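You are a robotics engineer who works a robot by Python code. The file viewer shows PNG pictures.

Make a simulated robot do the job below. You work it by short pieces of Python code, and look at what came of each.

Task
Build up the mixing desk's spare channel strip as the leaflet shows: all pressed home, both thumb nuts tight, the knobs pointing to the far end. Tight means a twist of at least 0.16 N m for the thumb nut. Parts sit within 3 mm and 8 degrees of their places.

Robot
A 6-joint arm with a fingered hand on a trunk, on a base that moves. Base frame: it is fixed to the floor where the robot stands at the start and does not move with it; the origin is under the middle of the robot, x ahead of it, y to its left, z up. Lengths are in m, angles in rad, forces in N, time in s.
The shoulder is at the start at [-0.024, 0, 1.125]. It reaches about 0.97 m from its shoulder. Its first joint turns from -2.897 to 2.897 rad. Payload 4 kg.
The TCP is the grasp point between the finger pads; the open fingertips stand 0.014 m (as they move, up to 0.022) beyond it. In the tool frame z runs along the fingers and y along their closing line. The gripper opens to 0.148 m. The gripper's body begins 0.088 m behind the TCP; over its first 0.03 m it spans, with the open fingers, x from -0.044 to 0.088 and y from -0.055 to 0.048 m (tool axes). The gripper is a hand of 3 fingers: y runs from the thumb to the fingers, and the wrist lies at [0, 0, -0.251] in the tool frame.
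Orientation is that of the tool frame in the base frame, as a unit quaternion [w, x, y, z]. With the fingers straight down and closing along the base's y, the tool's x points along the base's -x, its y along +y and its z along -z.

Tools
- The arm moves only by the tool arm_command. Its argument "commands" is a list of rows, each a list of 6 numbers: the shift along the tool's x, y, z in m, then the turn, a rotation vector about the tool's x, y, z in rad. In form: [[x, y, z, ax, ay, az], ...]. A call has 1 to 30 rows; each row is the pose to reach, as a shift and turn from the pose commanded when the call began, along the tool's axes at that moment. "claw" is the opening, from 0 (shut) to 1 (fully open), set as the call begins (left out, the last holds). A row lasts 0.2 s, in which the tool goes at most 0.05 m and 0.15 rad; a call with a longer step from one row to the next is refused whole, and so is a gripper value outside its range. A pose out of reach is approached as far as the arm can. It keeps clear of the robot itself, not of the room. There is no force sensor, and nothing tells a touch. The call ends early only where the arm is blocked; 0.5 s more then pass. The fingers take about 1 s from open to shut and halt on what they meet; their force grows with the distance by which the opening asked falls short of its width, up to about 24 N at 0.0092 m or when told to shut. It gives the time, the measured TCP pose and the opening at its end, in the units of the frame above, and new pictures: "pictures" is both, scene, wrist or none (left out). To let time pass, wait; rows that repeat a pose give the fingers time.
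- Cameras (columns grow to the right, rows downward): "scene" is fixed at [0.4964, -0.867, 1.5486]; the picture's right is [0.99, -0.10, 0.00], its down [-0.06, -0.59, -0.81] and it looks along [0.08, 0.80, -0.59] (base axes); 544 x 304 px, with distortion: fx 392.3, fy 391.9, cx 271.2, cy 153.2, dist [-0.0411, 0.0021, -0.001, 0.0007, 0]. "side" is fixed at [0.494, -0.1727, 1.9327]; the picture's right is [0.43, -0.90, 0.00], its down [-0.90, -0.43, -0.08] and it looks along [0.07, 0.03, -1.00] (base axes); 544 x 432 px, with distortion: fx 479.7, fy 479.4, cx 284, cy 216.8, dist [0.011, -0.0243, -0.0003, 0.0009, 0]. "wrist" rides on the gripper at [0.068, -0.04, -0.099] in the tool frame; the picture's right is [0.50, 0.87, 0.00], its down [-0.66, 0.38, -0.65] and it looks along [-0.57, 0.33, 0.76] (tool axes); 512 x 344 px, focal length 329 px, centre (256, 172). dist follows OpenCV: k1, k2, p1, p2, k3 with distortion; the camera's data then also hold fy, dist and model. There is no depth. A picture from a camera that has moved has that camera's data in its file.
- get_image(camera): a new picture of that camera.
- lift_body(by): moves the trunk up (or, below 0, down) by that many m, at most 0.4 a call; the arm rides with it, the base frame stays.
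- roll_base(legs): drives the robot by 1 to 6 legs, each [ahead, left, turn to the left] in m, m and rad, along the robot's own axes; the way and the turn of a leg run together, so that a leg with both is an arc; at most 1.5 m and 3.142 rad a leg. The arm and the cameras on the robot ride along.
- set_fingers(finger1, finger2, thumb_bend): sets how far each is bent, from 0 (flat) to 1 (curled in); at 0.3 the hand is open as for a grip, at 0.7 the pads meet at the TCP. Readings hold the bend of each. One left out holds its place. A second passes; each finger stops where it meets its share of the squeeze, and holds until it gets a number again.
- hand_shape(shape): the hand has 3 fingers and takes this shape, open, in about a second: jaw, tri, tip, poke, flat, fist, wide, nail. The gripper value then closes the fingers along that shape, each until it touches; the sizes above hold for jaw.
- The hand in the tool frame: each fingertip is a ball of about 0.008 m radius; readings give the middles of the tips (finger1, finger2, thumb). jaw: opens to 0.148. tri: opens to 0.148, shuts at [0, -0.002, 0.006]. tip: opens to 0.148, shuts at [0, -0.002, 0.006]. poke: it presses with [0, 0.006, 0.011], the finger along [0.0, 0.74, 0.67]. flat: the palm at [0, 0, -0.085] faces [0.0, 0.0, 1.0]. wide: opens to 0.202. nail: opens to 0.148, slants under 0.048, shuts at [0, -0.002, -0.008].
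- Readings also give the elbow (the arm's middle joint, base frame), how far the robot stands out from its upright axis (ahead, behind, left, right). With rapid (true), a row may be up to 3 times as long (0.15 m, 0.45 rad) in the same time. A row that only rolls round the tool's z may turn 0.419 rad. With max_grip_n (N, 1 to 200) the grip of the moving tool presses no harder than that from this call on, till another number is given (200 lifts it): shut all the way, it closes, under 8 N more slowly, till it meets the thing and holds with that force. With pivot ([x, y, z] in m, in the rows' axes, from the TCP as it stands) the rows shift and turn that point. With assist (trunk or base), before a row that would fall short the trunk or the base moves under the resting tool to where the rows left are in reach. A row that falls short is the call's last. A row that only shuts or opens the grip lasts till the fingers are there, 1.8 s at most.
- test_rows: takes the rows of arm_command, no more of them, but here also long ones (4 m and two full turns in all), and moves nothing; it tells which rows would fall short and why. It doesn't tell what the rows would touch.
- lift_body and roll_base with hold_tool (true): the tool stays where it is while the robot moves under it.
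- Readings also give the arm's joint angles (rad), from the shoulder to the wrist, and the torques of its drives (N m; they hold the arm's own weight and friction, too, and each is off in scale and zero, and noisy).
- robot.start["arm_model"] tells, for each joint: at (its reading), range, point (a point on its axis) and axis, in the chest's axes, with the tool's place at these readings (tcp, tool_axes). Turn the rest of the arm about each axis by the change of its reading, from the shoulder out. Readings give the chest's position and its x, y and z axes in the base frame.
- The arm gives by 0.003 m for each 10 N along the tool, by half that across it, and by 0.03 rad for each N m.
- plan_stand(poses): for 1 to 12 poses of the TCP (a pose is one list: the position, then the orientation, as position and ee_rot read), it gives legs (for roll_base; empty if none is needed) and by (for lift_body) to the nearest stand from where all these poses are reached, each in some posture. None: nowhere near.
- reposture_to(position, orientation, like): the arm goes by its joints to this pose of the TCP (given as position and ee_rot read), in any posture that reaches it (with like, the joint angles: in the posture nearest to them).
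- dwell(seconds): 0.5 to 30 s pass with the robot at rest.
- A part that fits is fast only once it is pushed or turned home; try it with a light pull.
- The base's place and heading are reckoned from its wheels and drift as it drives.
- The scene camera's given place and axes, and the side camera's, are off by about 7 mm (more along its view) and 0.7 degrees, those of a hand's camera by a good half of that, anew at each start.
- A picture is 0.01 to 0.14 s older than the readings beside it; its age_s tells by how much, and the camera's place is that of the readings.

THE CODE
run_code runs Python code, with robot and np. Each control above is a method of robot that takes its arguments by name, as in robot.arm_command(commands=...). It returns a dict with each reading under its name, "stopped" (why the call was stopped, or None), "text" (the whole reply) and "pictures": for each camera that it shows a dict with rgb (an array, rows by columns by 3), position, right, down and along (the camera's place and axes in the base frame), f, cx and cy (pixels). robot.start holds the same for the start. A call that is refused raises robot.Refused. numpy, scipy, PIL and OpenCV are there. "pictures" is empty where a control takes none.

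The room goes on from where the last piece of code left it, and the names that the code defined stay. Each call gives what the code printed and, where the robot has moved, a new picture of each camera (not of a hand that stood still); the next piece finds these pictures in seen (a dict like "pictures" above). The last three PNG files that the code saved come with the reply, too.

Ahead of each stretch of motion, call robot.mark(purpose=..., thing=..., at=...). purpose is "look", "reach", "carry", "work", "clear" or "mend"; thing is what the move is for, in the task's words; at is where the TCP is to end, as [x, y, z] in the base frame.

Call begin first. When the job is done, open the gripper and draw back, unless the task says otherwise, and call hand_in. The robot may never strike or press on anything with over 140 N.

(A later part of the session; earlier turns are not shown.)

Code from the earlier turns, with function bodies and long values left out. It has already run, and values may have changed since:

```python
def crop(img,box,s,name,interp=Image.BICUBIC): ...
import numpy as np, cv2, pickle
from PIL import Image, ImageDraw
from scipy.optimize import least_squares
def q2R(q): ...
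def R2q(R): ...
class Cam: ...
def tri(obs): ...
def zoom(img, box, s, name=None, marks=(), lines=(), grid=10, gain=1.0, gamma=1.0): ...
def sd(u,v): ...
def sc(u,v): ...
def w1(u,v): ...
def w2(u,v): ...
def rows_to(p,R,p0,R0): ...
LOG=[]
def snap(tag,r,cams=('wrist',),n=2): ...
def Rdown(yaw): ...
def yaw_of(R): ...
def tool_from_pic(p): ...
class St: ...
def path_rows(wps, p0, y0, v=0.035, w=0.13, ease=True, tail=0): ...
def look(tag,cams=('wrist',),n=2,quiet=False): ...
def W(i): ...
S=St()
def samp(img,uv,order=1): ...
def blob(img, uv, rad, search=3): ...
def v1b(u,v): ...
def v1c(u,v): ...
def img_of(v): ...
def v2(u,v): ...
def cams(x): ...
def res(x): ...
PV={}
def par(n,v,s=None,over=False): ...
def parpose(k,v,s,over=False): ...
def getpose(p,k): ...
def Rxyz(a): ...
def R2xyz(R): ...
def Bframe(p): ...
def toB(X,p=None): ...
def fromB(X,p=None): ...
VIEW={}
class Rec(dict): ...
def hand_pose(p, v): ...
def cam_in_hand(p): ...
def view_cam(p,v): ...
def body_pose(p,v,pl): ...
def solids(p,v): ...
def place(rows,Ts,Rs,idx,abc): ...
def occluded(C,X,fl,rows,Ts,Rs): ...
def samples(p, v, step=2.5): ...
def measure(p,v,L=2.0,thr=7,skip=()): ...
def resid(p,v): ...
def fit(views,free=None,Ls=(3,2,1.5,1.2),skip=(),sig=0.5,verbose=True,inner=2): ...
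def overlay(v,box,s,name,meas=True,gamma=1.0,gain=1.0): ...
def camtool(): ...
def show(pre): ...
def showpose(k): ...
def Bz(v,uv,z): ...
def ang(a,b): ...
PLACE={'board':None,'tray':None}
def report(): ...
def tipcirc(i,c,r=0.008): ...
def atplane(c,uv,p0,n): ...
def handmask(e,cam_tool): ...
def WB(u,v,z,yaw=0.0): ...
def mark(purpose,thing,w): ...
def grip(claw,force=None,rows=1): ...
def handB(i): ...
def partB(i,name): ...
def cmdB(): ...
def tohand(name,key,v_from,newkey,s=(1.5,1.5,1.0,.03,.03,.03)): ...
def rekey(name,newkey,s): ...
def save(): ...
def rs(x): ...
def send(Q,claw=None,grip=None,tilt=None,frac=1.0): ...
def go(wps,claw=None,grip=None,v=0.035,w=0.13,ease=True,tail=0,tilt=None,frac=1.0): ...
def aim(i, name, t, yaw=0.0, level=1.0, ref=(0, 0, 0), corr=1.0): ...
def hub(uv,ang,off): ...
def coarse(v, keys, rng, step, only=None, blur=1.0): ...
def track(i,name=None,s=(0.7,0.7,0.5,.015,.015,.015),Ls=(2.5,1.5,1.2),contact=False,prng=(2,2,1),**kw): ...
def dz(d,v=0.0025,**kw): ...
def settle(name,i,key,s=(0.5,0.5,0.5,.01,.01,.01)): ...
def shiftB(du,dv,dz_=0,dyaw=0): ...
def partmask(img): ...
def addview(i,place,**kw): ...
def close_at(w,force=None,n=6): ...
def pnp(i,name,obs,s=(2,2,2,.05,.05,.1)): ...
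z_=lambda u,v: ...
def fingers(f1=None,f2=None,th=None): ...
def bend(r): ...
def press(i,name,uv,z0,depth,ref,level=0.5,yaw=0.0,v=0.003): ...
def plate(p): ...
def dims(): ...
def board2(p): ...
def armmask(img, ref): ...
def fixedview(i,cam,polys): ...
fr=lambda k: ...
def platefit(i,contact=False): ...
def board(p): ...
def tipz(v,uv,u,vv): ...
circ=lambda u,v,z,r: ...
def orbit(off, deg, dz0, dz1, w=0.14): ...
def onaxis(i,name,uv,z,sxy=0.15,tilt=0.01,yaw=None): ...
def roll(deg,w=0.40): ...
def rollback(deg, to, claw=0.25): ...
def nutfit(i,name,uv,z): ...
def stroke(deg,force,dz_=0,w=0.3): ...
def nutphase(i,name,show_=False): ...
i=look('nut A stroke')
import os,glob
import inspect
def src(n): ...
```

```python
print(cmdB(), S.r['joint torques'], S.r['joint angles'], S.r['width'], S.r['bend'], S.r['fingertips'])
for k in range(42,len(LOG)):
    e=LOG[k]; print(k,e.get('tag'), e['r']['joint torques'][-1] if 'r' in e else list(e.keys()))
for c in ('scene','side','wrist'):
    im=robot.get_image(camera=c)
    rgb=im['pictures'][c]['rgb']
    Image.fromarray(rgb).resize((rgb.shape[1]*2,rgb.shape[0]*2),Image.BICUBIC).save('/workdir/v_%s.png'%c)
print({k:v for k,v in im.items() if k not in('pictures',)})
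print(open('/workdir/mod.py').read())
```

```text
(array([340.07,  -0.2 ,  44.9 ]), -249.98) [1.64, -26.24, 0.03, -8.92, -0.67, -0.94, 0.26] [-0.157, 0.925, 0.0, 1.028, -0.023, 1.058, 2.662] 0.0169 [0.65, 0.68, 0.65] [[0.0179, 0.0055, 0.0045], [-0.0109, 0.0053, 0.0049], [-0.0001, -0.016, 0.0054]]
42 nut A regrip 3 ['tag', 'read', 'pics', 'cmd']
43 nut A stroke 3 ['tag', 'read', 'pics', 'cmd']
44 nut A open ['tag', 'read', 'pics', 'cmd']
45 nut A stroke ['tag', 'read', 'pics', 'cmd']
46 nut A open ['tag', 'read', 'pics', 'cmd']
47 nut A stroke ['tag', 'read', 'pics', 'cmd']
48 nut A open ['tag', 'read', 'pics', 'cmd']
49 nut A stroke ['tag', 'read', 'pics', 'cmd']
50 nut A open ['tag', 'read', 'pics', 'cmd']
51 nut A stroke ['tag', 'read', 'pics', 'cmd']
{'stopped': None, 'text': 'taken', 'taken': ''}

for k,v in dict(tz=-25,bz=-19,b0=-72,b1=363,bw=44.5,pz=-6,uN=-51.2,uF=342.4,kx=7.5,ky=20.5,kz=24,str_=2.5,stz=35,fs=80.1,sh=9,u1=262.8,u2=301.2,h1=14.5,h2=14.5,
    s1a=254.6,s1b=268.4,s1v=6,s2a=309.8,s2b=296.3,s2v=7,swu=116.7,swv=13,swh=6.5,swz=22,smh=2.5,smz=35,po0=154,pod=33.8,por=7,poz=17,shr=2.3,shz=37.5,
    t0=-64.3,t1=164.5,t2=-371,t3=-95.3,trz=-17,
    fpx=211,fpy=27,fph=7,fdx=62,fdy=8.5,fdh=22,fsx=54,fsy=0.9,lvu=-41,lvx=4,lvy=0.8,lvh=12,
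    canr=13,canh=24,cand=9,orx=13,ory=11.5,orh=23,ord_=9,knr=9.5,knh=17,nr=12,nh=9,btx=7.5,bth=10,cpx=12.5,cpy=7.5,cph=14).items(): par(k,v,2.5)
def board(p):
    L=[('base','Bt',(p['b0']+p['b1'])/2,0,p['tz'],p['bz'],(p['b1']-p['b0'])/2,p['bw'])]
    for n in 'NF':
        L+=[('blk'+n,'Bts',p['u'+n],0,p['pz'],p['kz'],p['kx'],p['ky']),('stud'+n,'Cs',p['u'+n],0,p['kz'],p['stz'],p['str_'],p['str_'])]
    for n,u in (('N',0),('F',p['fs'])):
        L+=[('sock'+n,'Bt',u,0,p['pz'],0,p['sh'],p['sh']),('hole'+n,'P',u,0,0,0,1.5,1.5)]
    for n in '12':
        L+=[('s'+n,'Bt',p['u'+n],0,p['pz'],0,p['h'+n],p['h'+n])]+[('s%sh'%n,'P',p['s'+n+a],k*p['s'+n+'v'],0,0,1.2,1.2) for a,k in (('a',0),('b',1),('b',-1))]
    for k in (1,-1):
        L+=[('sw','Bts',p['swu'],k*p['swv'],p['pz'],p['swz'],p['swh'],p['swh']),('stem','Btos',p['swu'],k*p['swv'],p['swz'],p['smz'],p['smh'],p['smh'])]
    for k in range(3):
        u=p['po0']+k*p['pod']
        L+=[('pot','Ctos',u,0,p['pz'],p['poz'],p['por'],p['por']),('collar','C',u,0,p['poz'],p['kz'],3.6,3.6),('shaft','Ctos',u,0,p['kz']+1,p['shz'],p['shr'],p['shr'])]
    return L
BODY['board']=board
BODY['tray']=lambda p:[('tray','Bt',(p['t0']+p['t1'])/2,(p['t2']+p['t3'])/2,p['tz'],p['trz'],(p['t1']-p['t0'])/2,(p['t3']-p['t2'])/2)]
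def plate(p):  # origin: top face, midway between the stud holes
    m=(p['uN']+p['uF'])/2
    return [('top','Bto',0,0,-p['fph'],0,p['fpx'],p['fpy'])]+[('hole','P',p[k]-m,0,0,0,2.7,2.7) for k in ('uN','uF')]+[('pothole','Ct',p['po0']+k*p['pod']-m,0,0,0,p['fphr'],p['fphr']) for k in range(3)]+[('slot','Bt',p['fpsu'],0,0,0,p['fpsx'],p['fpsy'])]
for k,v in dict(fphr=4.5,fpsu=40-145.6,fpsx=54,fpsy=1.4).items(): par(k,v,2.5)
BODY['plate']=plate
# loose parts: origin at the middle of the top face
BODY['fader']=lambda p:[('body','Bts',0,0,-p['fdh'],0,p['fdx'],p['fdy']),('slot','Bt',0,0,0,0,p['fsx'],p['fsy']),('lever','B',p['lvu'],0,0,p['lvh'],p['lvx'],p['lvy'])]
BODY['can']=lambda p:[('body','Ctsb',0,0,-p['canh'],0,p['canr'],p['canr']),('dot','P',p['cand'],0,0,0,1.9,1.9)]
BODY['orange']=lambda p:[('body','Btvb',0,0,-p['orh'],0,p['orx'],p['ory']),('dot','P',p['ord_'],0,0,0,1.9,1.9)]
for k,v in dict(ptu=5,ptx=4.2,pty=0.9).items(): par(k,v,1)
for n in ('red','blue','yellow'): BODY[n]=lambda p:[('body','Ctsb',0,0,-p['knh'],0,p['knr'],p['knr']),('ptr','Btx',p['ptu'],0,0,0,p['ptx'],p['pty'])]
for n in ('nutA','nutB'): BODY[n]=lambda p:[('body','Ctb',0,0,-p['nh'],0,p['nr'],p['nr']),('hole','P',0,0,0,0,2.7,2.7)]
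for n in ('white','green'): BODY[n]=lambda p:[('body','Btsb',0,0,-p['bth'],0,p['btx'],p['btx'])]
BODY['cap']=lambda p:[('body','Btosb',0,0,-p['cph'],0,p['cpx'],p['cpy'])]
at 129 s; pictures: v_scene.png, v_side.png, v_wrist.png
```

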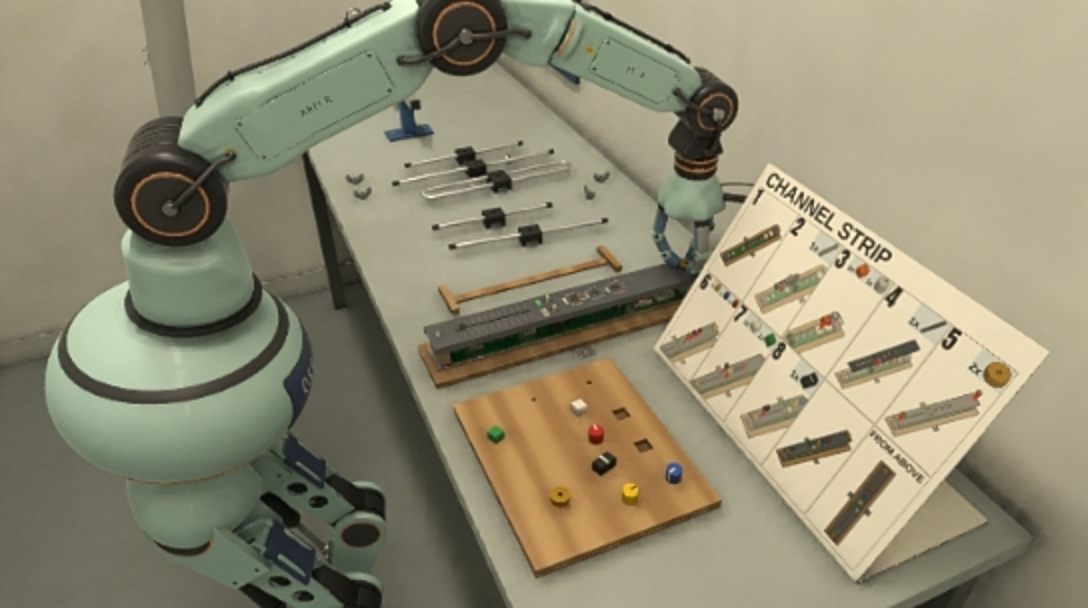

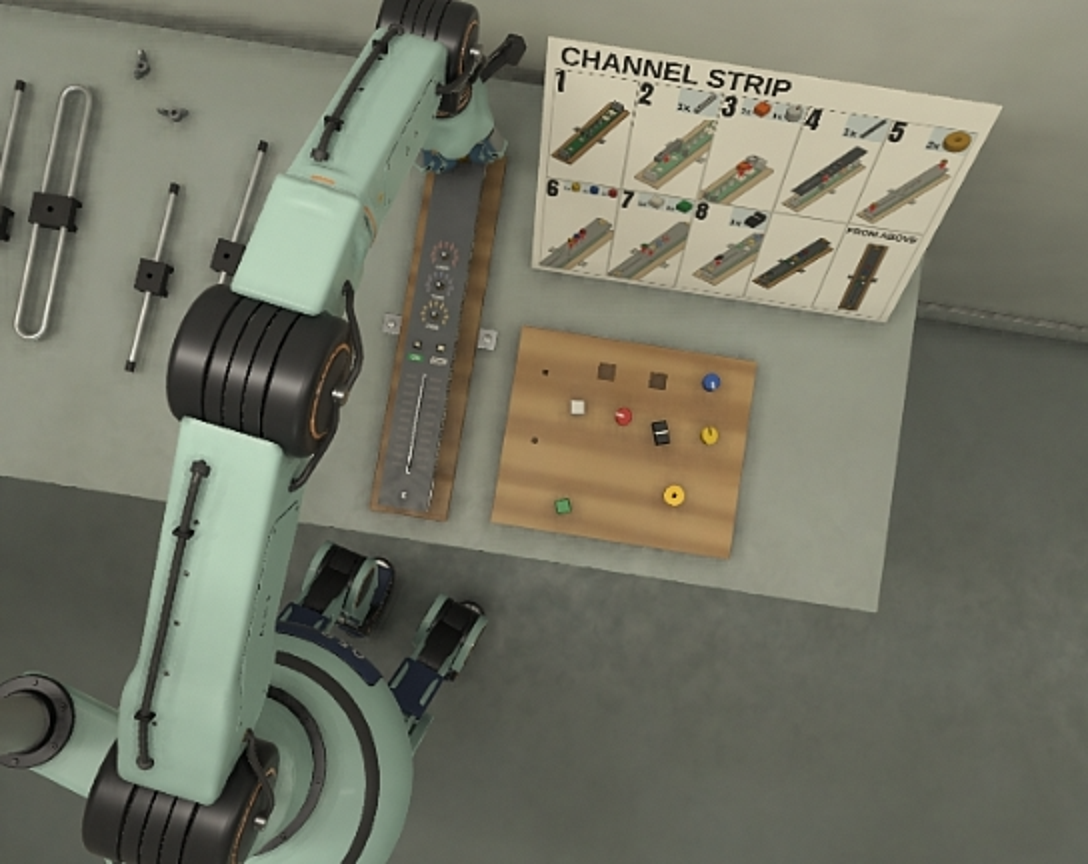

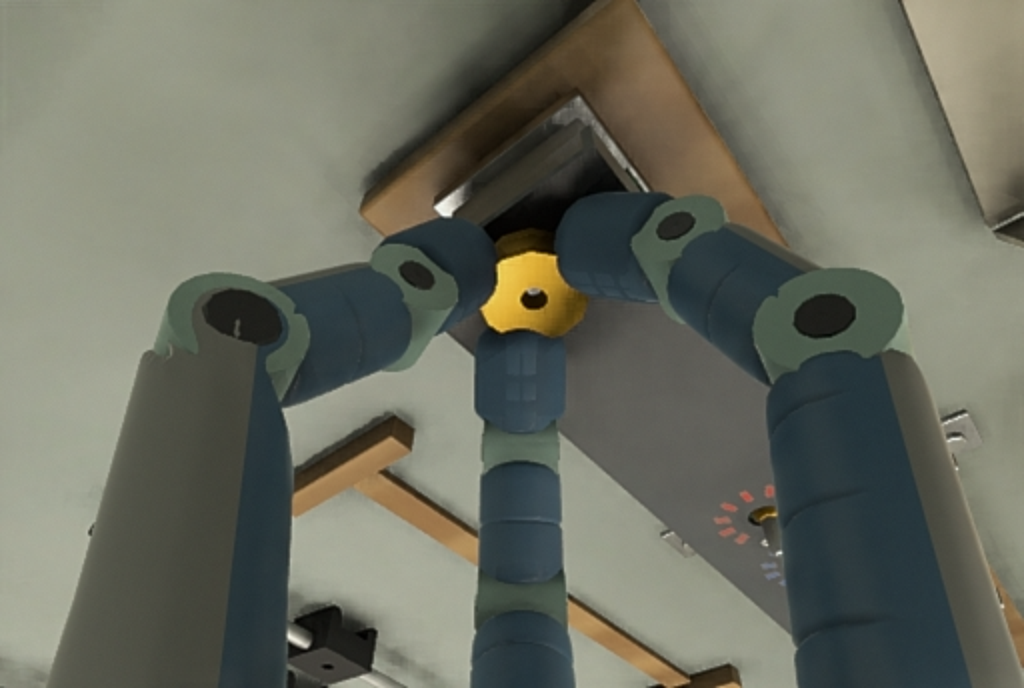

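```python
for k in range(36,len(LOG)):
    e=LOG[k]; r=e['read']; print(k,e['tag'],r['joint torques'][-1],'q7',r['joint angles'][-1],r['width'],r['bend'])
T=[]
for k in range(4):
    r=robot.dwell(seconds=0.5); T.append(r['joint torques']); print(r['joint torques'],r['joint angles'][-1],r['width'])
print(np.mean(T,0))
```

```text
36 nut A lifted 0.06 q7 -2.847 0.0165 [0.65, 0.65, 0.66]
37 nut A hover -0.02 q7 -1.883 0.0165 [0.65, 0.65, 0.66]
38 nut A on tip 0.03 q7 -1.883 0.0166 [0.66, 0.65, 0.66]
39 nut A stroke 1 0.07 q7 2.578 0.0166 [0.65, 0.64, 0.66]
40 nut A regrip 2 0.03 q7 -1.878 0.0378 [0.6, 0.6, 0.6]
41 nut A stroke 2 0.05 q7 2.66 0.0195 [0.66, 0.66, 0.64]
42 nut A regrip 3 0.07 q7 -1.881 0.0353 [0.61, 0.61, 0.61]
43 nut A stroke 3 0.03 q7 2.667 0.016 [0.65, 0.66, 0.66]
44 nut A open 0.04 q7 -1.881 0.0347 [0.61, 0.61, 0.61]
45 nut A stroke 0.01 q7 2.665 0.0183 [0.65, 0.67, 0.65]
46 nut A open 0.09 q7 -1.88 0.0335 [0.61, 0.61, 0.61]
47 nut A stroke -0.01 q7 2.67 0.0169 [0.66, 0.66, 0.65]
48 nut A open 0.08 q7 -1.873 0.0348 [0.61, 0.61, 0.61]
49 nut A stroke -0.04 q7 2.662 0.0174 [0.66, 0.67, 0.65]
50 nut A open 0.06 q7 -1.88 0.034 [0.61, 0.61, 0.61]
51 nut A stroke 0.26 q7 2.662 0.0169 [0.65, 0.68, 0.65]
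[1.99, -26.14, 0.06, -8.34, -0.59, -0.75, 0.21] 2.662 0.0169
[2.2, -26.13, 0.25, -8.47, -0.64, -0.7, 0.22] 2.662 0.0169
[2.21, -26.09, -0.02, -8.04, -0.63, -0.61, 0.23] 2.662 0.0163
[2.11, -25.74, 0.03, -7.96, -0.63, -0.31, 0.25] 2.66 0.0163
[  2.1275 -26.025    0.08    -8.2025  -0.6225  -0.5925   0.2275]
at 131 s; pictures: scene, wrist, side
```

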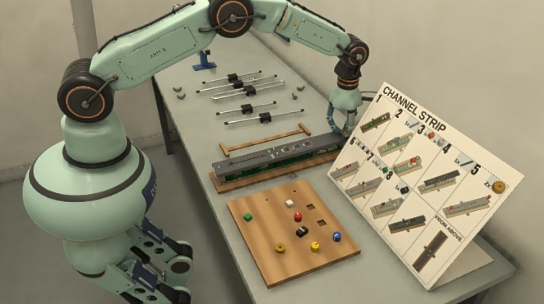

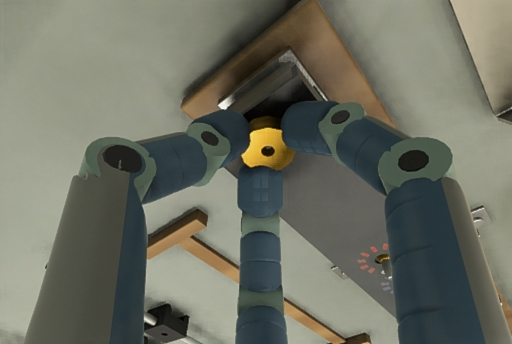

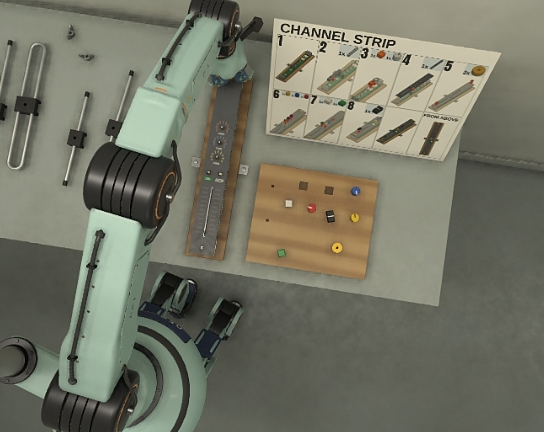

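```python
S.r=r
i=look('nut A held')
nutfit(i,'nutA',(PV['uF'],0),38)
print(nutphase(i,'nutA'), nutphase(51,'nutA') if 51 in VIEW else None)
ims=[zoom(W(k),(225,100,315,190),6,gamma=0.8) for k in (50,51,i)]
out=Image.new('RGB',(540*3,540))
for k,im in enumerate(ims): out.paste(im,(540*k,0))
out.save('/workdir/a.png')
```

```text
#52 nut A held cmd [0.8136 0.1049 0.8897] -232.87 | pic-cmd mm [-0.87  2.94  0.94] rot deg [ 0.04 -0.04  0.29] | read-pic [ 0.86  0.23 -0.16]
   w 0.0163 [0.65, 0.68, 0.66] [[0.0172, 0.0074, 0.006], [-0.0117, 0.0055, 0.0051], [-0.0005, -0.0152, 0.0053]] q [-0.159, 0.925, 0.0, 1.026, -0.023, 1.059, 2.66] tq [2.11, -25.74, 0.03, -7.96, -0.63, -0.31, 0.25] chest [0.1264, 0.0016, 1.1286]
fit {52: (189, 0.16)}
(array([340.07,  -0.2 ,  44.9 ]), -249.98) (array([340.9 ,   2.36,  44.81]), array([ -0.03,  -0.18, 110.36]))
nutA_ax52 [340.33  -0.1   38.48] [ 0.09 -0.08  0.  ] sd [0.15 0.12 0.28] [0.48 0.43 0.  ]
(23.3, 0.14, 98) (25.1, 0.14, 97)
at 131 s; pictures: a.png
```

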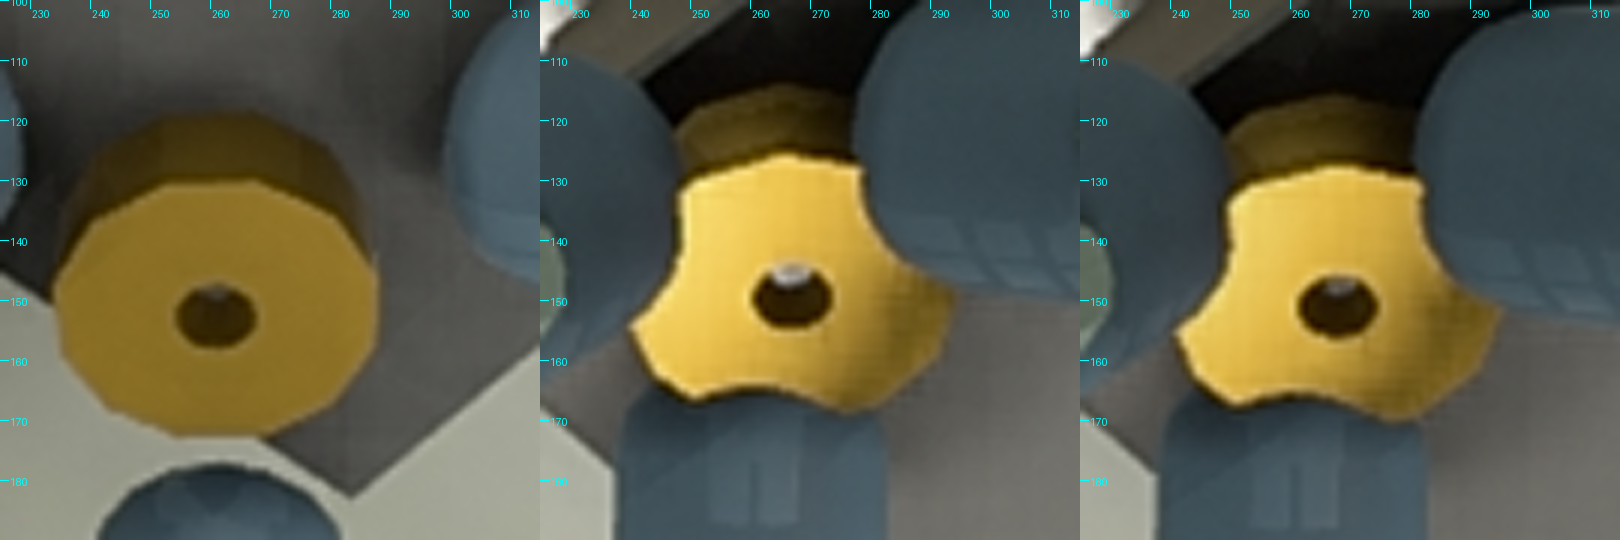

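```python
zoom(W(50),(110,60,410,290),4,'/workdir/a.png',grid=20,gamma=0.7)
zoom(W(49),(110,60,410,290),4,'/workdir/b.png',grid=20,gamma=0.7)
c=cam_in_hand(PV); print(c.C,c.R,c.fx, getpose(PV,'he'))
print(LOG[50]['read']['fingertips'],LOG[49]['read']['fingertips'])
dims()
```

```text
[-70.2239 -44.204  101.4382] [[-0.5086  0.6507  0.5638]
 [ 0.861   0.3865  0.3307]
 [-0.0027  0.6536 -0.7568]] 329.24488672310065 [-3.1752 -1.273  -4.1951  0.0013  0.0045 -0.0093]
[[0.0218, 0.0122, 0.006], [-0.0209, 0.0121, 0.006], [-0.0001, -0.0252, 0.0053]] [[0.0127, 0.0075, 0.0047], [-0.0119, 0.009, 0.0047], [0.0, -0.0164, 0.0062]]
tz=-28.23 bz=-17.06 b0=-73.09 b1=361.92 bw=44.62 pz=-6.02 uN=-50.82 uF=340.37 kx=7.68 ky=20.71 kz=23.27 str_=2.43 stz=34.50 fs=79.86 sh=9.03 u1=260.66 u2=300.45 h1=15.00 h2=15.01 s1a=253.57 s1b=267.54 s1v=6.02 s2a=308.53 s2b=295.29 s2v=6.88 swu=116.85 swv=12.95 swh=6.71 swz=21.19 smh=2.51 smz=32.50 po0=152.85 pod=33.95 por=7.88 poz=18.63 shr=2.99 shz=36.50 t0=-64.99 t1=164.89 t2=-369.42 t3=-94.98 trz=-14.61 fpx=209.48 fpy=26.91 fph=10.38 fdx=62.58 fdy=8.84 fdh=21.89 fsx=54.12 fsy=1.14 lvu=-46.00 lvx=4.50 lvy=0.90 lvh=15.00 canr=13.95 canh=21.32 cand=8.04 orx=12.61 ory=11.82 orh=21.26 ord_=8.25 knr=9.33 knh=16.85 nr=11.22 nh=8.94 btx=7.84 bth=12.97 cpx=12.79 cpy=7.72 cph=12.57 fphr=5.38 fpsu=-114.64 fpsx=55.77 fpsy=2.10 ptu=4.19 ptx=4.33 pty=1.16 B.x=488.53 B.y=5.06 B.z=844.83 B.t=0.30 f=-0.00 k1=-0.00 canc=1.50 knc=0.98 squ=-27.85 sqh=4.43 lbu=-42.19 lbx=3.32 lby=8.55 fpr=2.76 shc=1.20 pcf=0.80 btc=0.55 eu=144.75 ex=11.48 ev=66.35 ez=-25.44 ehv=56.97 ehr=4.59 ehz=-22.74 shtr=1.80 shtz=38.90 smth=1.94 smtz=34.56 sttr=1.43 sttz=34.17 bsh=2.35 Bt deg 17.111729123839854 f -0.0001673649465513 -0.0010555852898824483
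at 131 s; pictures: a.png, b.png
```

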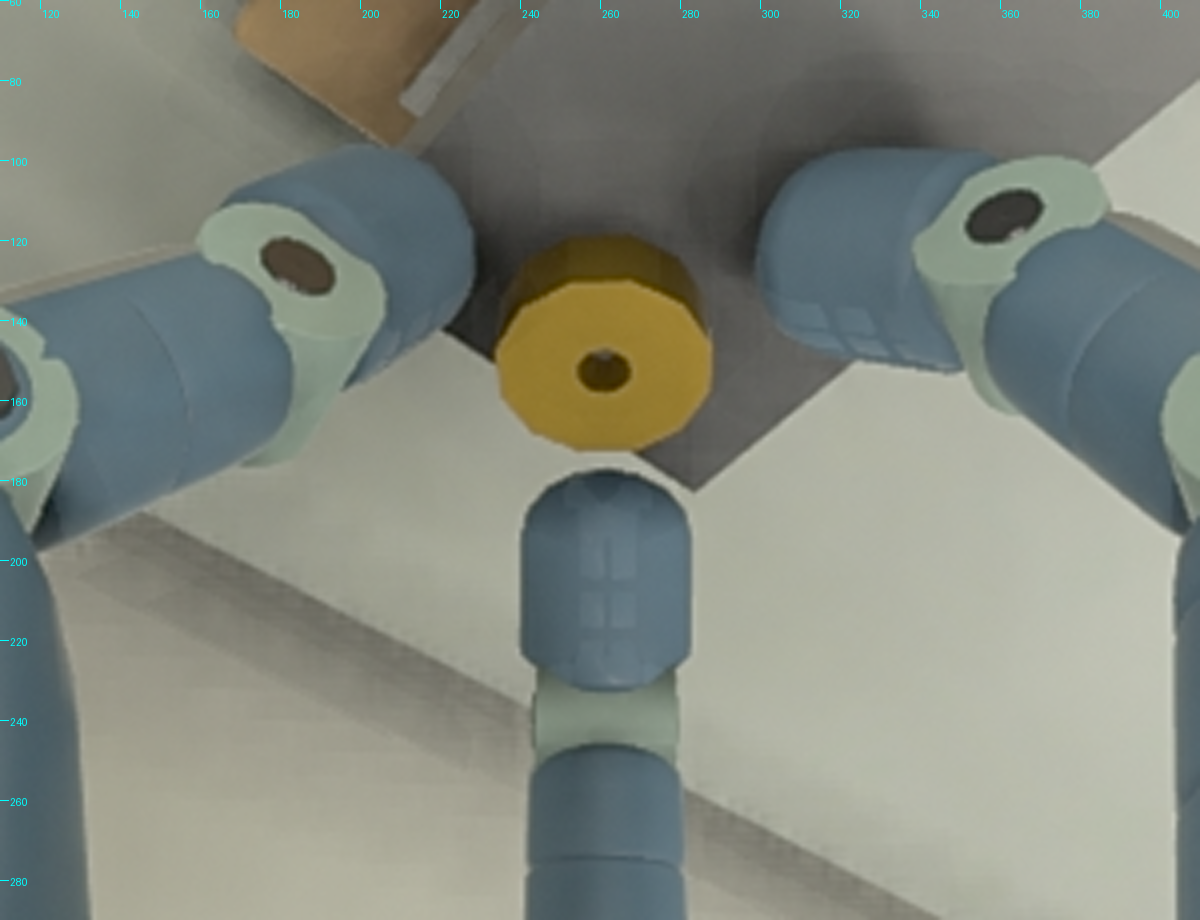

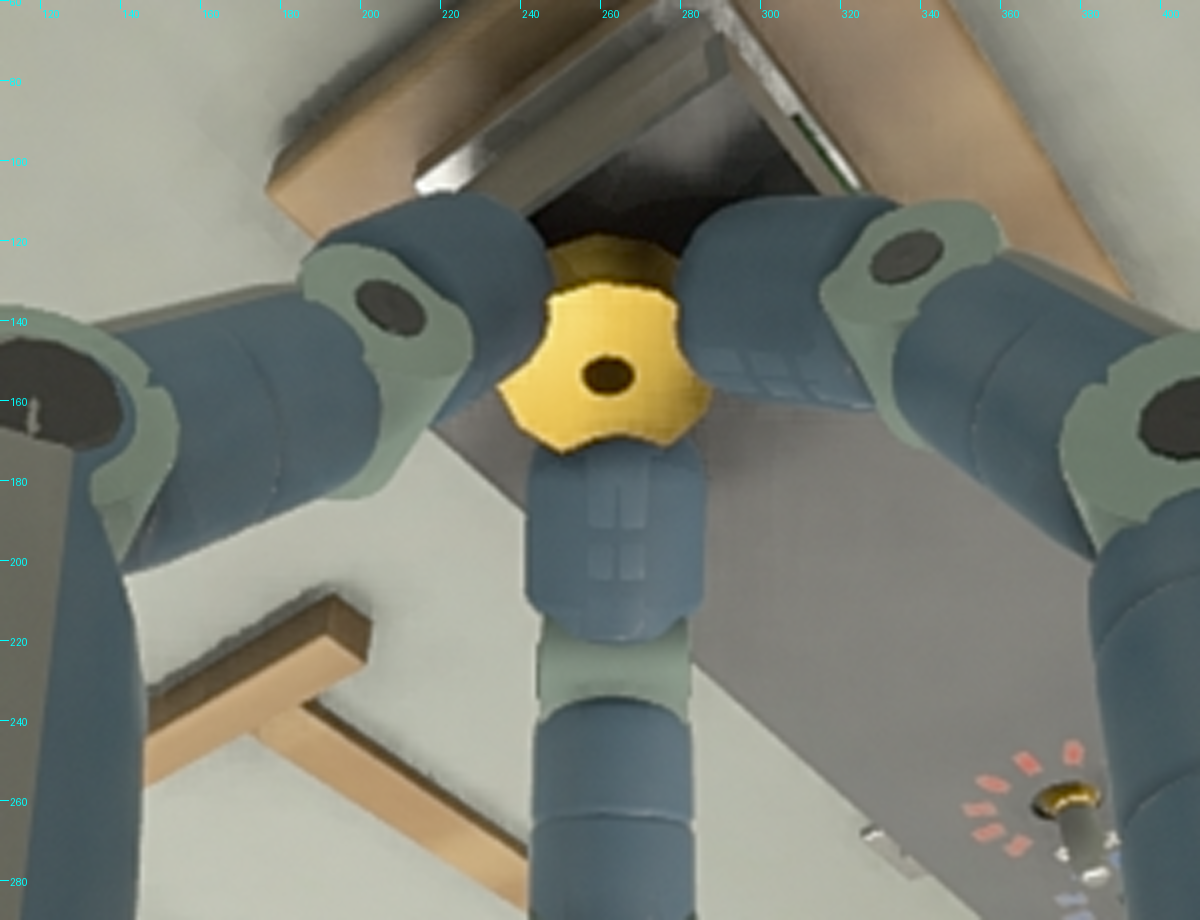

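```python
c=cam_in_hand(PV)
def rays(uv):
    uv=np.array(uv,float); d=np.c_[(uv[:,0]-256)/c.fx,(uv[:,1]-172)/c.fx,np.ones(len(uv))]@c.R.T
    return d/np.linalg.norm(d,axis=1,keepdims=True)
print(c.proj(c.C+rays([(200,100)])*100))
Z=lambda L:[(110+x/4,60+y/4) for x,y in L]
sil={150:Z([(228,197),(300,163),(360,145),(410,153),(455,195),(475,255),(462,305),(420,345),(350,387)]),
     30:Z([(521,640),(521,545),(545,497),(605,469),(665,495),(690,545),(691,640)]),
     270:Z([(985,150),(900,148),(840,151),(790,177),(757,245),(770,315),(820,352),(950,371)])}
def capd(an,rc,zc,sl,R,uv,off=(0,0)):
    e=np.array([np.cos(np.radians(an)),np.sin(np.radians(an)),0]); P=rc*e+[off[0],off[1],zc]; ax=e*np.sin(sl)+[0,0,np.cos(sl)]
    X=P+np.linspace(0,30,301)[:,None]*ax; out=[]
    for d in rays(uv):
        Y=X-c.C; out.append(np.linalg.norm(Y-np.outer(Y@d,d),axis=1).min()-R)
    return np.array(out)
def rs(x): return np.r_[capd(150,*x[:4],sil[150]),capd(30,*x[:4],sil[30]),capd(270,x[4],x[5],x[6],x[7],sil[270])]
so=least_squares(rs,[25,-10,.6,9,25,-10,.5,9]); print(so.x.round(2),np.degrees(so.x[[2,6]]).round(1),so.fun.round(2))
J=so.jac; print(np.sqrt(np.diag(np.linalg.inv(J.T@J)))*0.2)
```

```text
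[[200.0045 100.0058]]
[-11.48  -4.94  24.41  23.78 111.33  96.86   0.5   97.09] [1398.4   28.6] [ 12.46  10.17   8.46   5.79   0.56  -5.76 -10.24 -11.    -8.54   6.84   0.37  -3.48  -6.31  -4.21  -0.32   6.31  -0.42   0.03   0.16   0.13  -0.01  -0.01   0.12  -0.01]
Traceback (most recent call last):
  File "code86", line 18, in <module>
    J=so.jac; print(np.sqrt(np.diag(np.linalg.inv(J.T@J)))*0.2)
                                    ~~~~~~~~~~~~~^^^^^^^
numpy.linalg.LinAlgError: Singular matrix
at 131 s; pictures: none, as the robot has not moved
```

```python
def rs(x): return np.r_[capd(150,*x[:4],sil[150],x[8:10]),capd(30,*x[:4],sil[30],x[8:10]),capd(270,x[4],x[5],x[6],x[7],sil[270],x[8:10]),(x[4]-x[0])*0.2,(x[5]-x[1])*0.2,x[8:10]*0.1]
for x0 in ([25,-10,.6,9,25,-10,.5,9,0,0],[25,-7,.8,9,25,-7,.6,9,0,0]):
    so=least_squares(rs,x0,bounds=([15,-25,0,5,15,-25,0,5,-5,-5],[35,5,1.4,14,35,5,1.4,14,5,5]),diff_step=1e-3); print(so.x.round(2),np.degrees(so.x[[2,6]]).round(1),so.fun.round(2))
J=so.jac; print(np.sqrt(np.diag(np.linalg.pinv(J.T@J)))*0.2)
```

```text
[15.    5.    1.4  14.   15.    0.42  0.   14.   -5.   -5.  ] [80.2  0. ] [31.12 26.42 22.47 18.5  13.61 10.32 10.77 14.44 20.8  -6.73 -6.91 -9.28 -9.94 -6.46 -3.84 -3.1  32.79 27.36 22.76 18.1  13.99 14.02 17.25 25.51  0.   -0.92 -0.5  -0.5 ]
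[15.    5.    1.4  14.   15.    0.42  0.   14.   -5.   -5.  ] [80.2  0. ] [31.12 26.42 22.47 18.5  13.61 10.32 10.77 14.44 20.8  -6.73 -6.91 -9.28 -9.94 -6.46 -3.84 -3.1  32.79 27.36 22.76 18.1  13.99 14.02 17.25 25.51  0.   -0.92 -0.5  -0.5 ]
[0.2111 0.4754 0.1463 0.1354 0.703  1.07   0.     0.5244 0.368  0.2139]
at 131 s; pictures: none, as the robot has not moved
```

```python
sil[150],sil[270]=sil[270],sil[150]
for x0 in ([25,-10,.6,9,25,-10,.5,9,0,0],[25,-7,.8,9,25,-7,.6,9,0,0]):
    so=least_squares(rs,x0,bounds=([15,-25,0,5,15,-25,0,5,-5,-5],[35,5,1.4,14,35,5,1.4,14,5,5]),diff_step=1e-3); print(so.x.round(2),np.degrees(so.x[[2,6]]).round(1),so.fun.round(2))
J=so.jac; print(np.sqrt(np.diag(np.linalg.pinv(J.T@J)))*0.2)
```

```text
[27.28 -6.41  0.85  9.9  26.9  -6.73  0.48  9.85 -0.77 -0.31] [48.7 27.3] [-0.15  0.16  0.21  0.23 -0.01  0.28 -0.01 -0.09 -0.2  -0.04 -0.26 -0.04 -0.16 -0.03  0.11 -0.28  0.16  0.11  0.14 -0.21  0.04  0.16  0.14 -0.25 -0.08 -0.06 -0.08 -0.03]
[27.28 -6.41  0.85  9.9  26.9  -6.74  0.48  9.85 -0.77 -0.31] [48.7 27.3] [-0.15  0.16  0.21  0.23 -0.01  0.28 -0.01 -0.09 -0.2  -0.04 -0.26 -0.04 -0.16 -0.03  0.11 -0.28  0.16  0.11  0.14 -0.21  0.04  0.16  0.14 -0.25 -0.08 -0.06 -0.08 -0.03]
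[0.6759 2.6178 0.0207 0.2513 0.6754 2.6391 0.0141 0.2561 1.6832 1.0653]
at 131 s; pictures: none, as the robot has not moved
```

```python
print([ (k,toB(LOG[k]['cmd'][0]).round(1), handB(k)[0]) for k in (47,48,49,50,51) if k in VIEW])
g=WB(340.07,-0.2,46.6,-10)
mark('work','far thumb nut',g)
rollback(240,g[:3],claw=0.23)
i=look('nut A open')
nutfit(i,'nutA',(PV['uF'],0),38.2); print(nutphase(i,'nutA'))
zoom(W(i),(200,80,330,210),6,'/workdir/a.png',gamma=0.7)
```

```text
[(47, array([340.2,  -0. ,  46. ]), array([341.89,  -1.33,  46.27])), (48, array([340.1,   0. ,  45.3]), array([339.7 ,   0.8 ,  45.24])), (49, array([340.1,   0. ,  45.3]), array([340.5 ,  -1.26,  44.97])), (50, array([340.1,  -0.2,  45.3]), array([339.75,   0.47,  45.13])), (51, array([340.1,  -0.2,  44.9]), array([340.05,   2.51,  44.86]))]
#53 nut A open cmd [0.8136 0.1049 0.8914] 7.13 | pic-cmd mm [0.15 0.23 1.45] rot deg [ 0.05 -0.02  0.05] | read-pic [ 0.25  0.54 -0.27]
   w 0.0343 [0.61, 0.61, 0.61] [[0.0221, 0.0113, 0.0055], [-0.021, 0.0125, 0.0051], [0.0001, -0.025, 0.0052]] q [-0.155, 0.925, 0.0, 1.019, -0.021, 1.065, -1.527] tq [-0.5, -24.61, 0.2, -7.12, 0.04, 0.11, 0.06] chest [0.1265, 0.0013, 1.1286]
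fit {53: (159, 0.18)}
(array([340.07,  -0.2 ,  46.6 ]), -9.98) (array([339.17,   0.57,  46.88]), array([-0.02,  0.02, -9.86]))
nutA_ax53 [340.23   0.27  37.53] [0.07 0.18 0.  ] sd [0.17 0.1  0.25] [0.4 0.4 0. ]
(24.3, 0.14, 178)
at 135 s; pictures: scene, wrist, side, a.png
```

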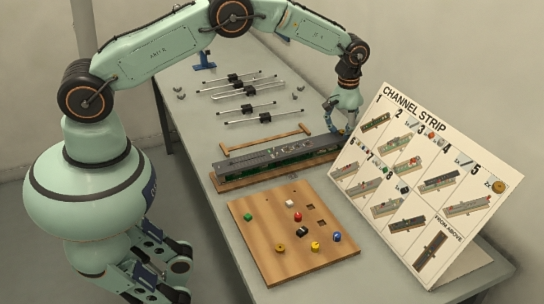

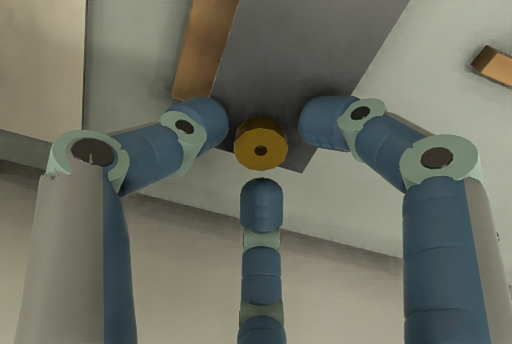

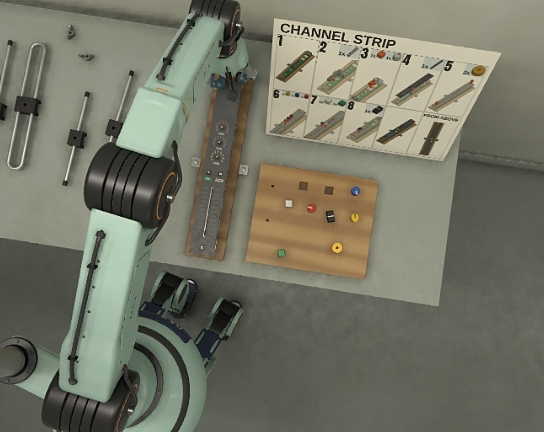

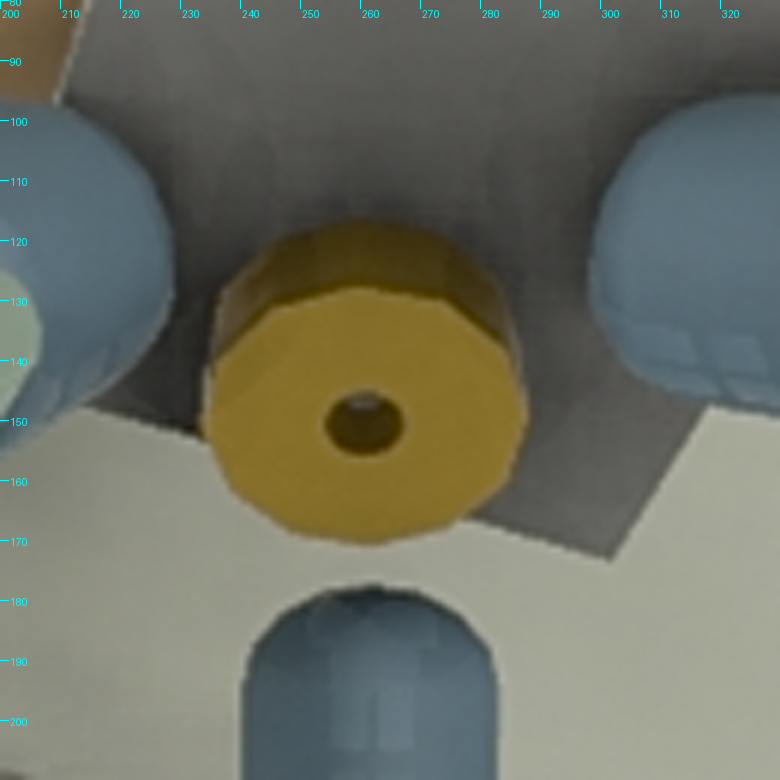

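```python
g=WB(340.6,-0.5,46.1,-10)
mark('work','far thumb nut',g)
close_at(g,24,n=3)
send(roll(-60,0.2))
i=look('nut A tighten')
nutfit(i,'nutA',(PV['uF'],0),37.6); print(nutphase(i,'nutA'))
zoom(W(i),(200,80,330,210),6,'/workdir/a.png',gamma=0.7)
```

```text
#54 nut A tighten cmd [0.8142 0.1048 0.8909] -52.89 | pic-cmd mm [-1.14 -0.04  0.46] rot deg [-0.08  0.29  0.17] | read-pic [ 0.24  0.35 -1.08]
   w 0.0179 [0.68, 0.68, 0.65] [[0.015, -0.0002, 0.004], [-0.0091, 0.013, 0.0044], [-0.0001, -0.016, 0.0048]] q [-0.155, 0.93, 0.0, 1.012, -0.024, 1.072, -0.478] tq [-1.32, -28.1, 0.13, -9.27, 0.43, -0.98, 0.31] chest [0.1265, 0.0011, 1.1286]
fit {54: (102, 0.21)}
(array([340.6,  -0.5,  46.1]), -70.0) (array([339.2 ,   0.07,  43.98]), array([  0.19,   0.08, -69.86]))
nutA_ax54 [340.31  -0.25  37.85] [0.28 0.15 0.  ] sd [0.17 0.14 0.31] [0.52 0.52 0.  ]
(5.0, 0.13, 105)
at 138 s; pictures: scene, wrist, side, a.png
```

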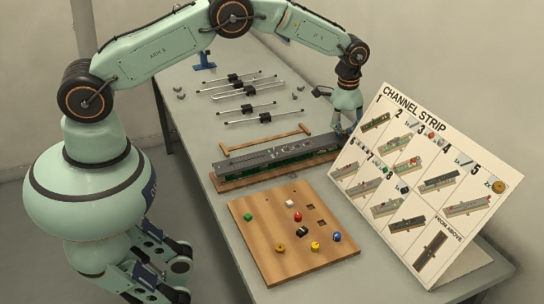

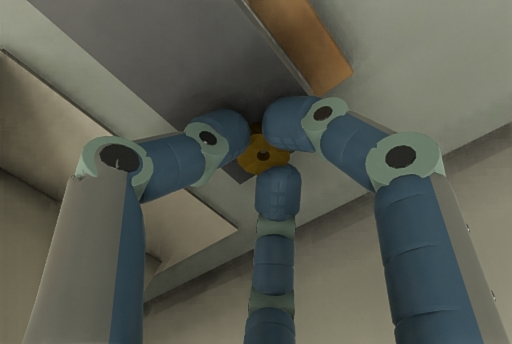

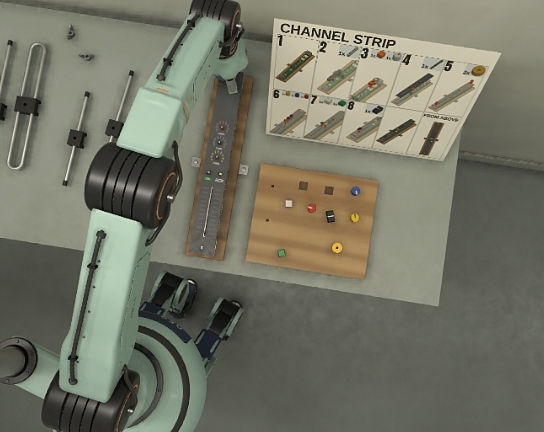

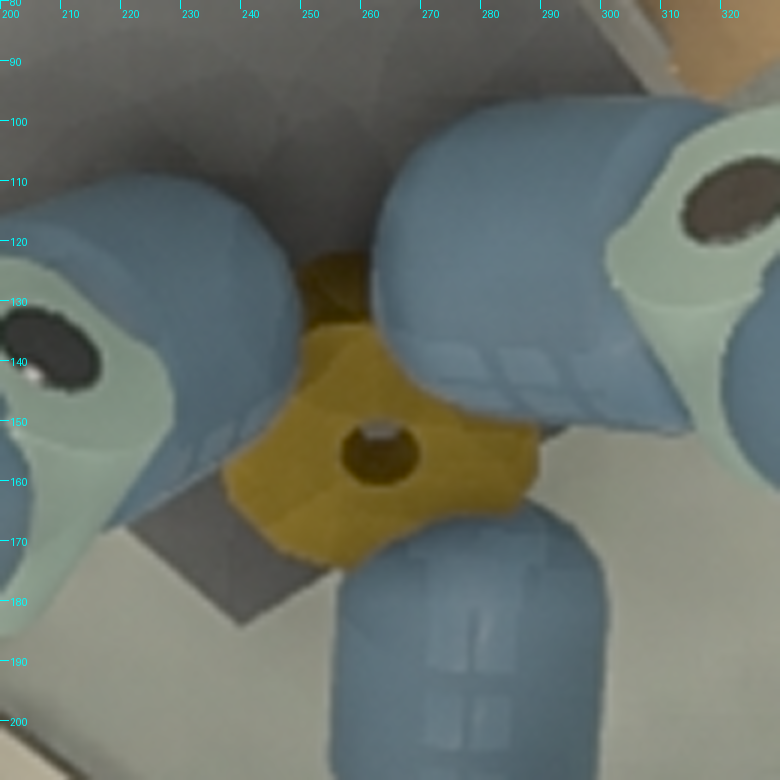

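```python
r=robot.dwell(seconds=0.5); print(r['joint torques'])
u0,v0,_=toB(S.p)
up=WB(u0,v0,78,-66)
mark('clear','far thumb nut',up)
Q=np.vstack([[list(S.p)+[S.yaw]]*2, path_rows([WB(u0,v0,62,-70)],S.p,S.yaw,v=0.012,ease=False)])
send(Q,claw=0.25)
i=look('nut A left',quiet=True)
g=WB(-3.4,-296.1,34,20)
mark('reach','second thumb nut',g)
go([WB(u0-10,v0,80,-66),WB(190,-25,80,-40),WB(10,-275,60,16),g])
i2=look('nut B hover')
nutfit(i,'nutA',(PV['uF'],0),37.6); print(nutphase(i,'nutA'))
zoom(W(i),(180,60,340,220),5,'/workdir/a.png',gamma=0.7)
```

```text
[0.3, -28.13, 0.2, -9.08, 0.06, -1.09, 0.33]
#56 nut B hover cmd [ 0.5724 -0.2789  0.8788] 37.11 | pic-cmd mm [-0.72 -0.17 -1.47] rot deg [0.29 0.04 0.05] | read-pic [0.61 0.2  0.65]
   w 0.0378 [0.6, 0.6, 0.59] [[0.0232, 0.0138, 0.0063], [-0.0228, 0.0129, 0.0054], [0.0005, -0.027, 0.0057]] q [0.602, 0.586, 0.0, 1.827, 0.136, 0.625, -2.925] tq [0.96, -19.61, 0.19, -4.75, -0.06, -0.1, 0.08] chest [0.1264, 0.001, 1.1286]
fit {55: (158, 0.18)}
(array([  -3.4, -296.1,   34. ]), 20.0) (array([340.09,   1.52,  61.07]), array([  0.15,  -0.03, -70.01]))
nutA_ax55 [340.31  -0.27  37.35] [0.04 0.15 0.  ] sd [0.15 0.13 0.29] [0.44 0.43 0.  ]
(4.4, 0.15, 178)
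at 144 s; pictures: scene, wrist, side, a.png
```

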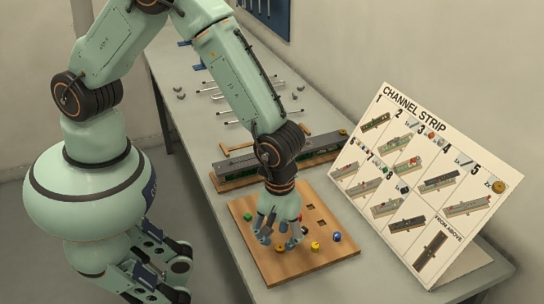

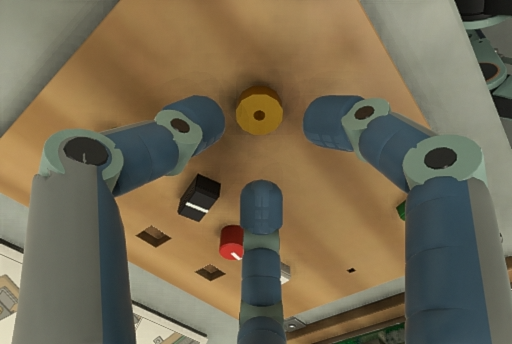

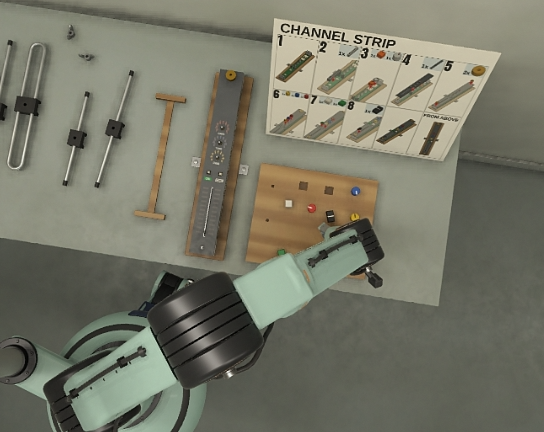

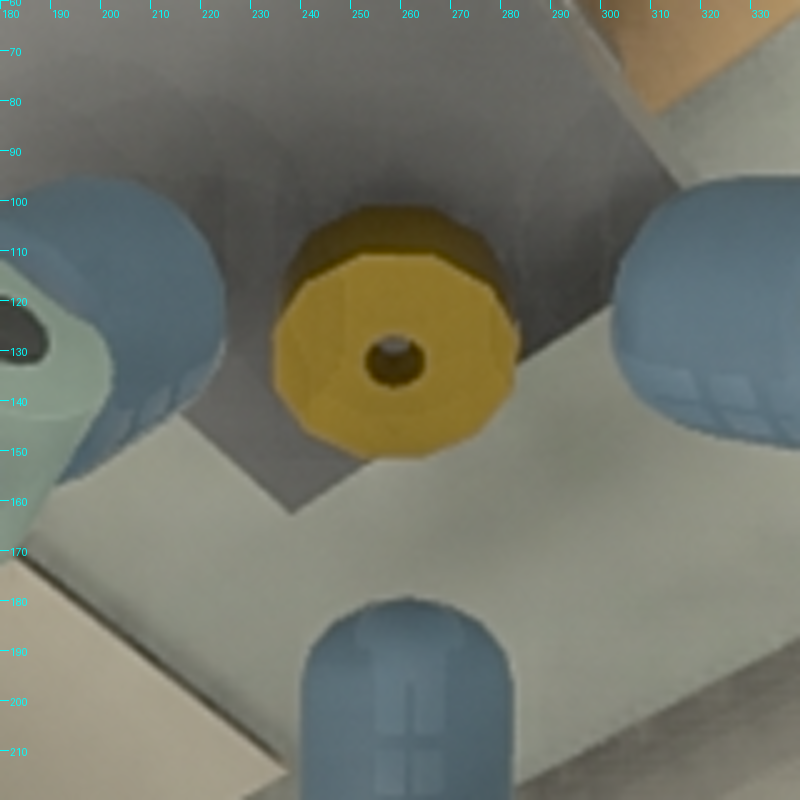

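```python
i=56
print(PLACE)
track(i,'nutB',s=(1.5,1.5,0.3,.002,.002,0))
overlay(i,(130,40,400,310),4,'/workdir/a.png')
print(robot.start['arm_model'])
```

```text
{'board': None, 'tray': None, 'plate': ('plateIn', 'B'), 'fader': ('faderIn', 'B'), 'nutA': ('nutA_ax55', 'B'), 'nutB': ('nutB0', 'B'), 'can': ('canIn', 'B'), 'orange': ('orangeIn', 'B'), 'red': ('red3', 'B'), 'blue': ('blue0', 'B'), 'yellow': ('yellow0', 'B'), 'white': ('white0', 'B'), 'green': ('green0', 'B'), 'cap': ('cap0', 'B')}
fit {56: (342, 0.15)}
cmd (array([  -3.4, -296.1,   34. ]), 20.0) hand (array([  -4.18, -295.41,   33.6 ]), array([ 0.3, -0.2, 20.1])) sd [0.08 0.07 0.12]
nutB_56 [  -3.35 -296.12   -2.18] [ 0.01 -0.01  0.  ] sd [0.12 0.14 0.25] [0.11 0.11 0.  ]
nutB in B (array([  -3.35, -296.12,   -2.18]), array([ 0.01, -0.01,  0.  ]))
{'at': [0.50353, -0.1206, 0.0, 2.00154, 0.06999, 1.14511, -2.09928], 'range': [[-2.86234, 2.86234], [-1.46608, 2.05949], [0.0, 0.0], [0.03491, 2.56563], [-2.86234, 2.86234], [-2.00713, 2.00713], [-3.00197, 3.00197]], 'point': [[0.03, 0.0, -0.1675], [0.03, 0.0, 0.0], [0.0182, 0.0065, 0.1115], [0.0236, 0.0035, 0.3763], [0.126, -0.0529, 0.3787], [0.3221, -0.1609, 0.3069], [0.3313, -0.1609, 0.2376]], 'axis': [[0.0, 0.0, -1.0], [0.4825, 0.8759, 0.0], [0.0, 0.0, 0.0], [0.4825, 0.8759, 0.0], [0.8341, -0.4594, -0.3053], [0.5, 0.8635, 0.0665], [0.1322, -0.0002, -0.9912]], 'slides': [False, False, False, False, False, False, False], 'tcp': [0.3552, -0.1609, 0.0585], 'tool_axes': [[-0.9912, 0.0002, -0.1322], [0.0002, 1.0, -0.0002], [0.1322, -0.0002, -0.9912]]}
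at 144 s; pictures: a.png
```

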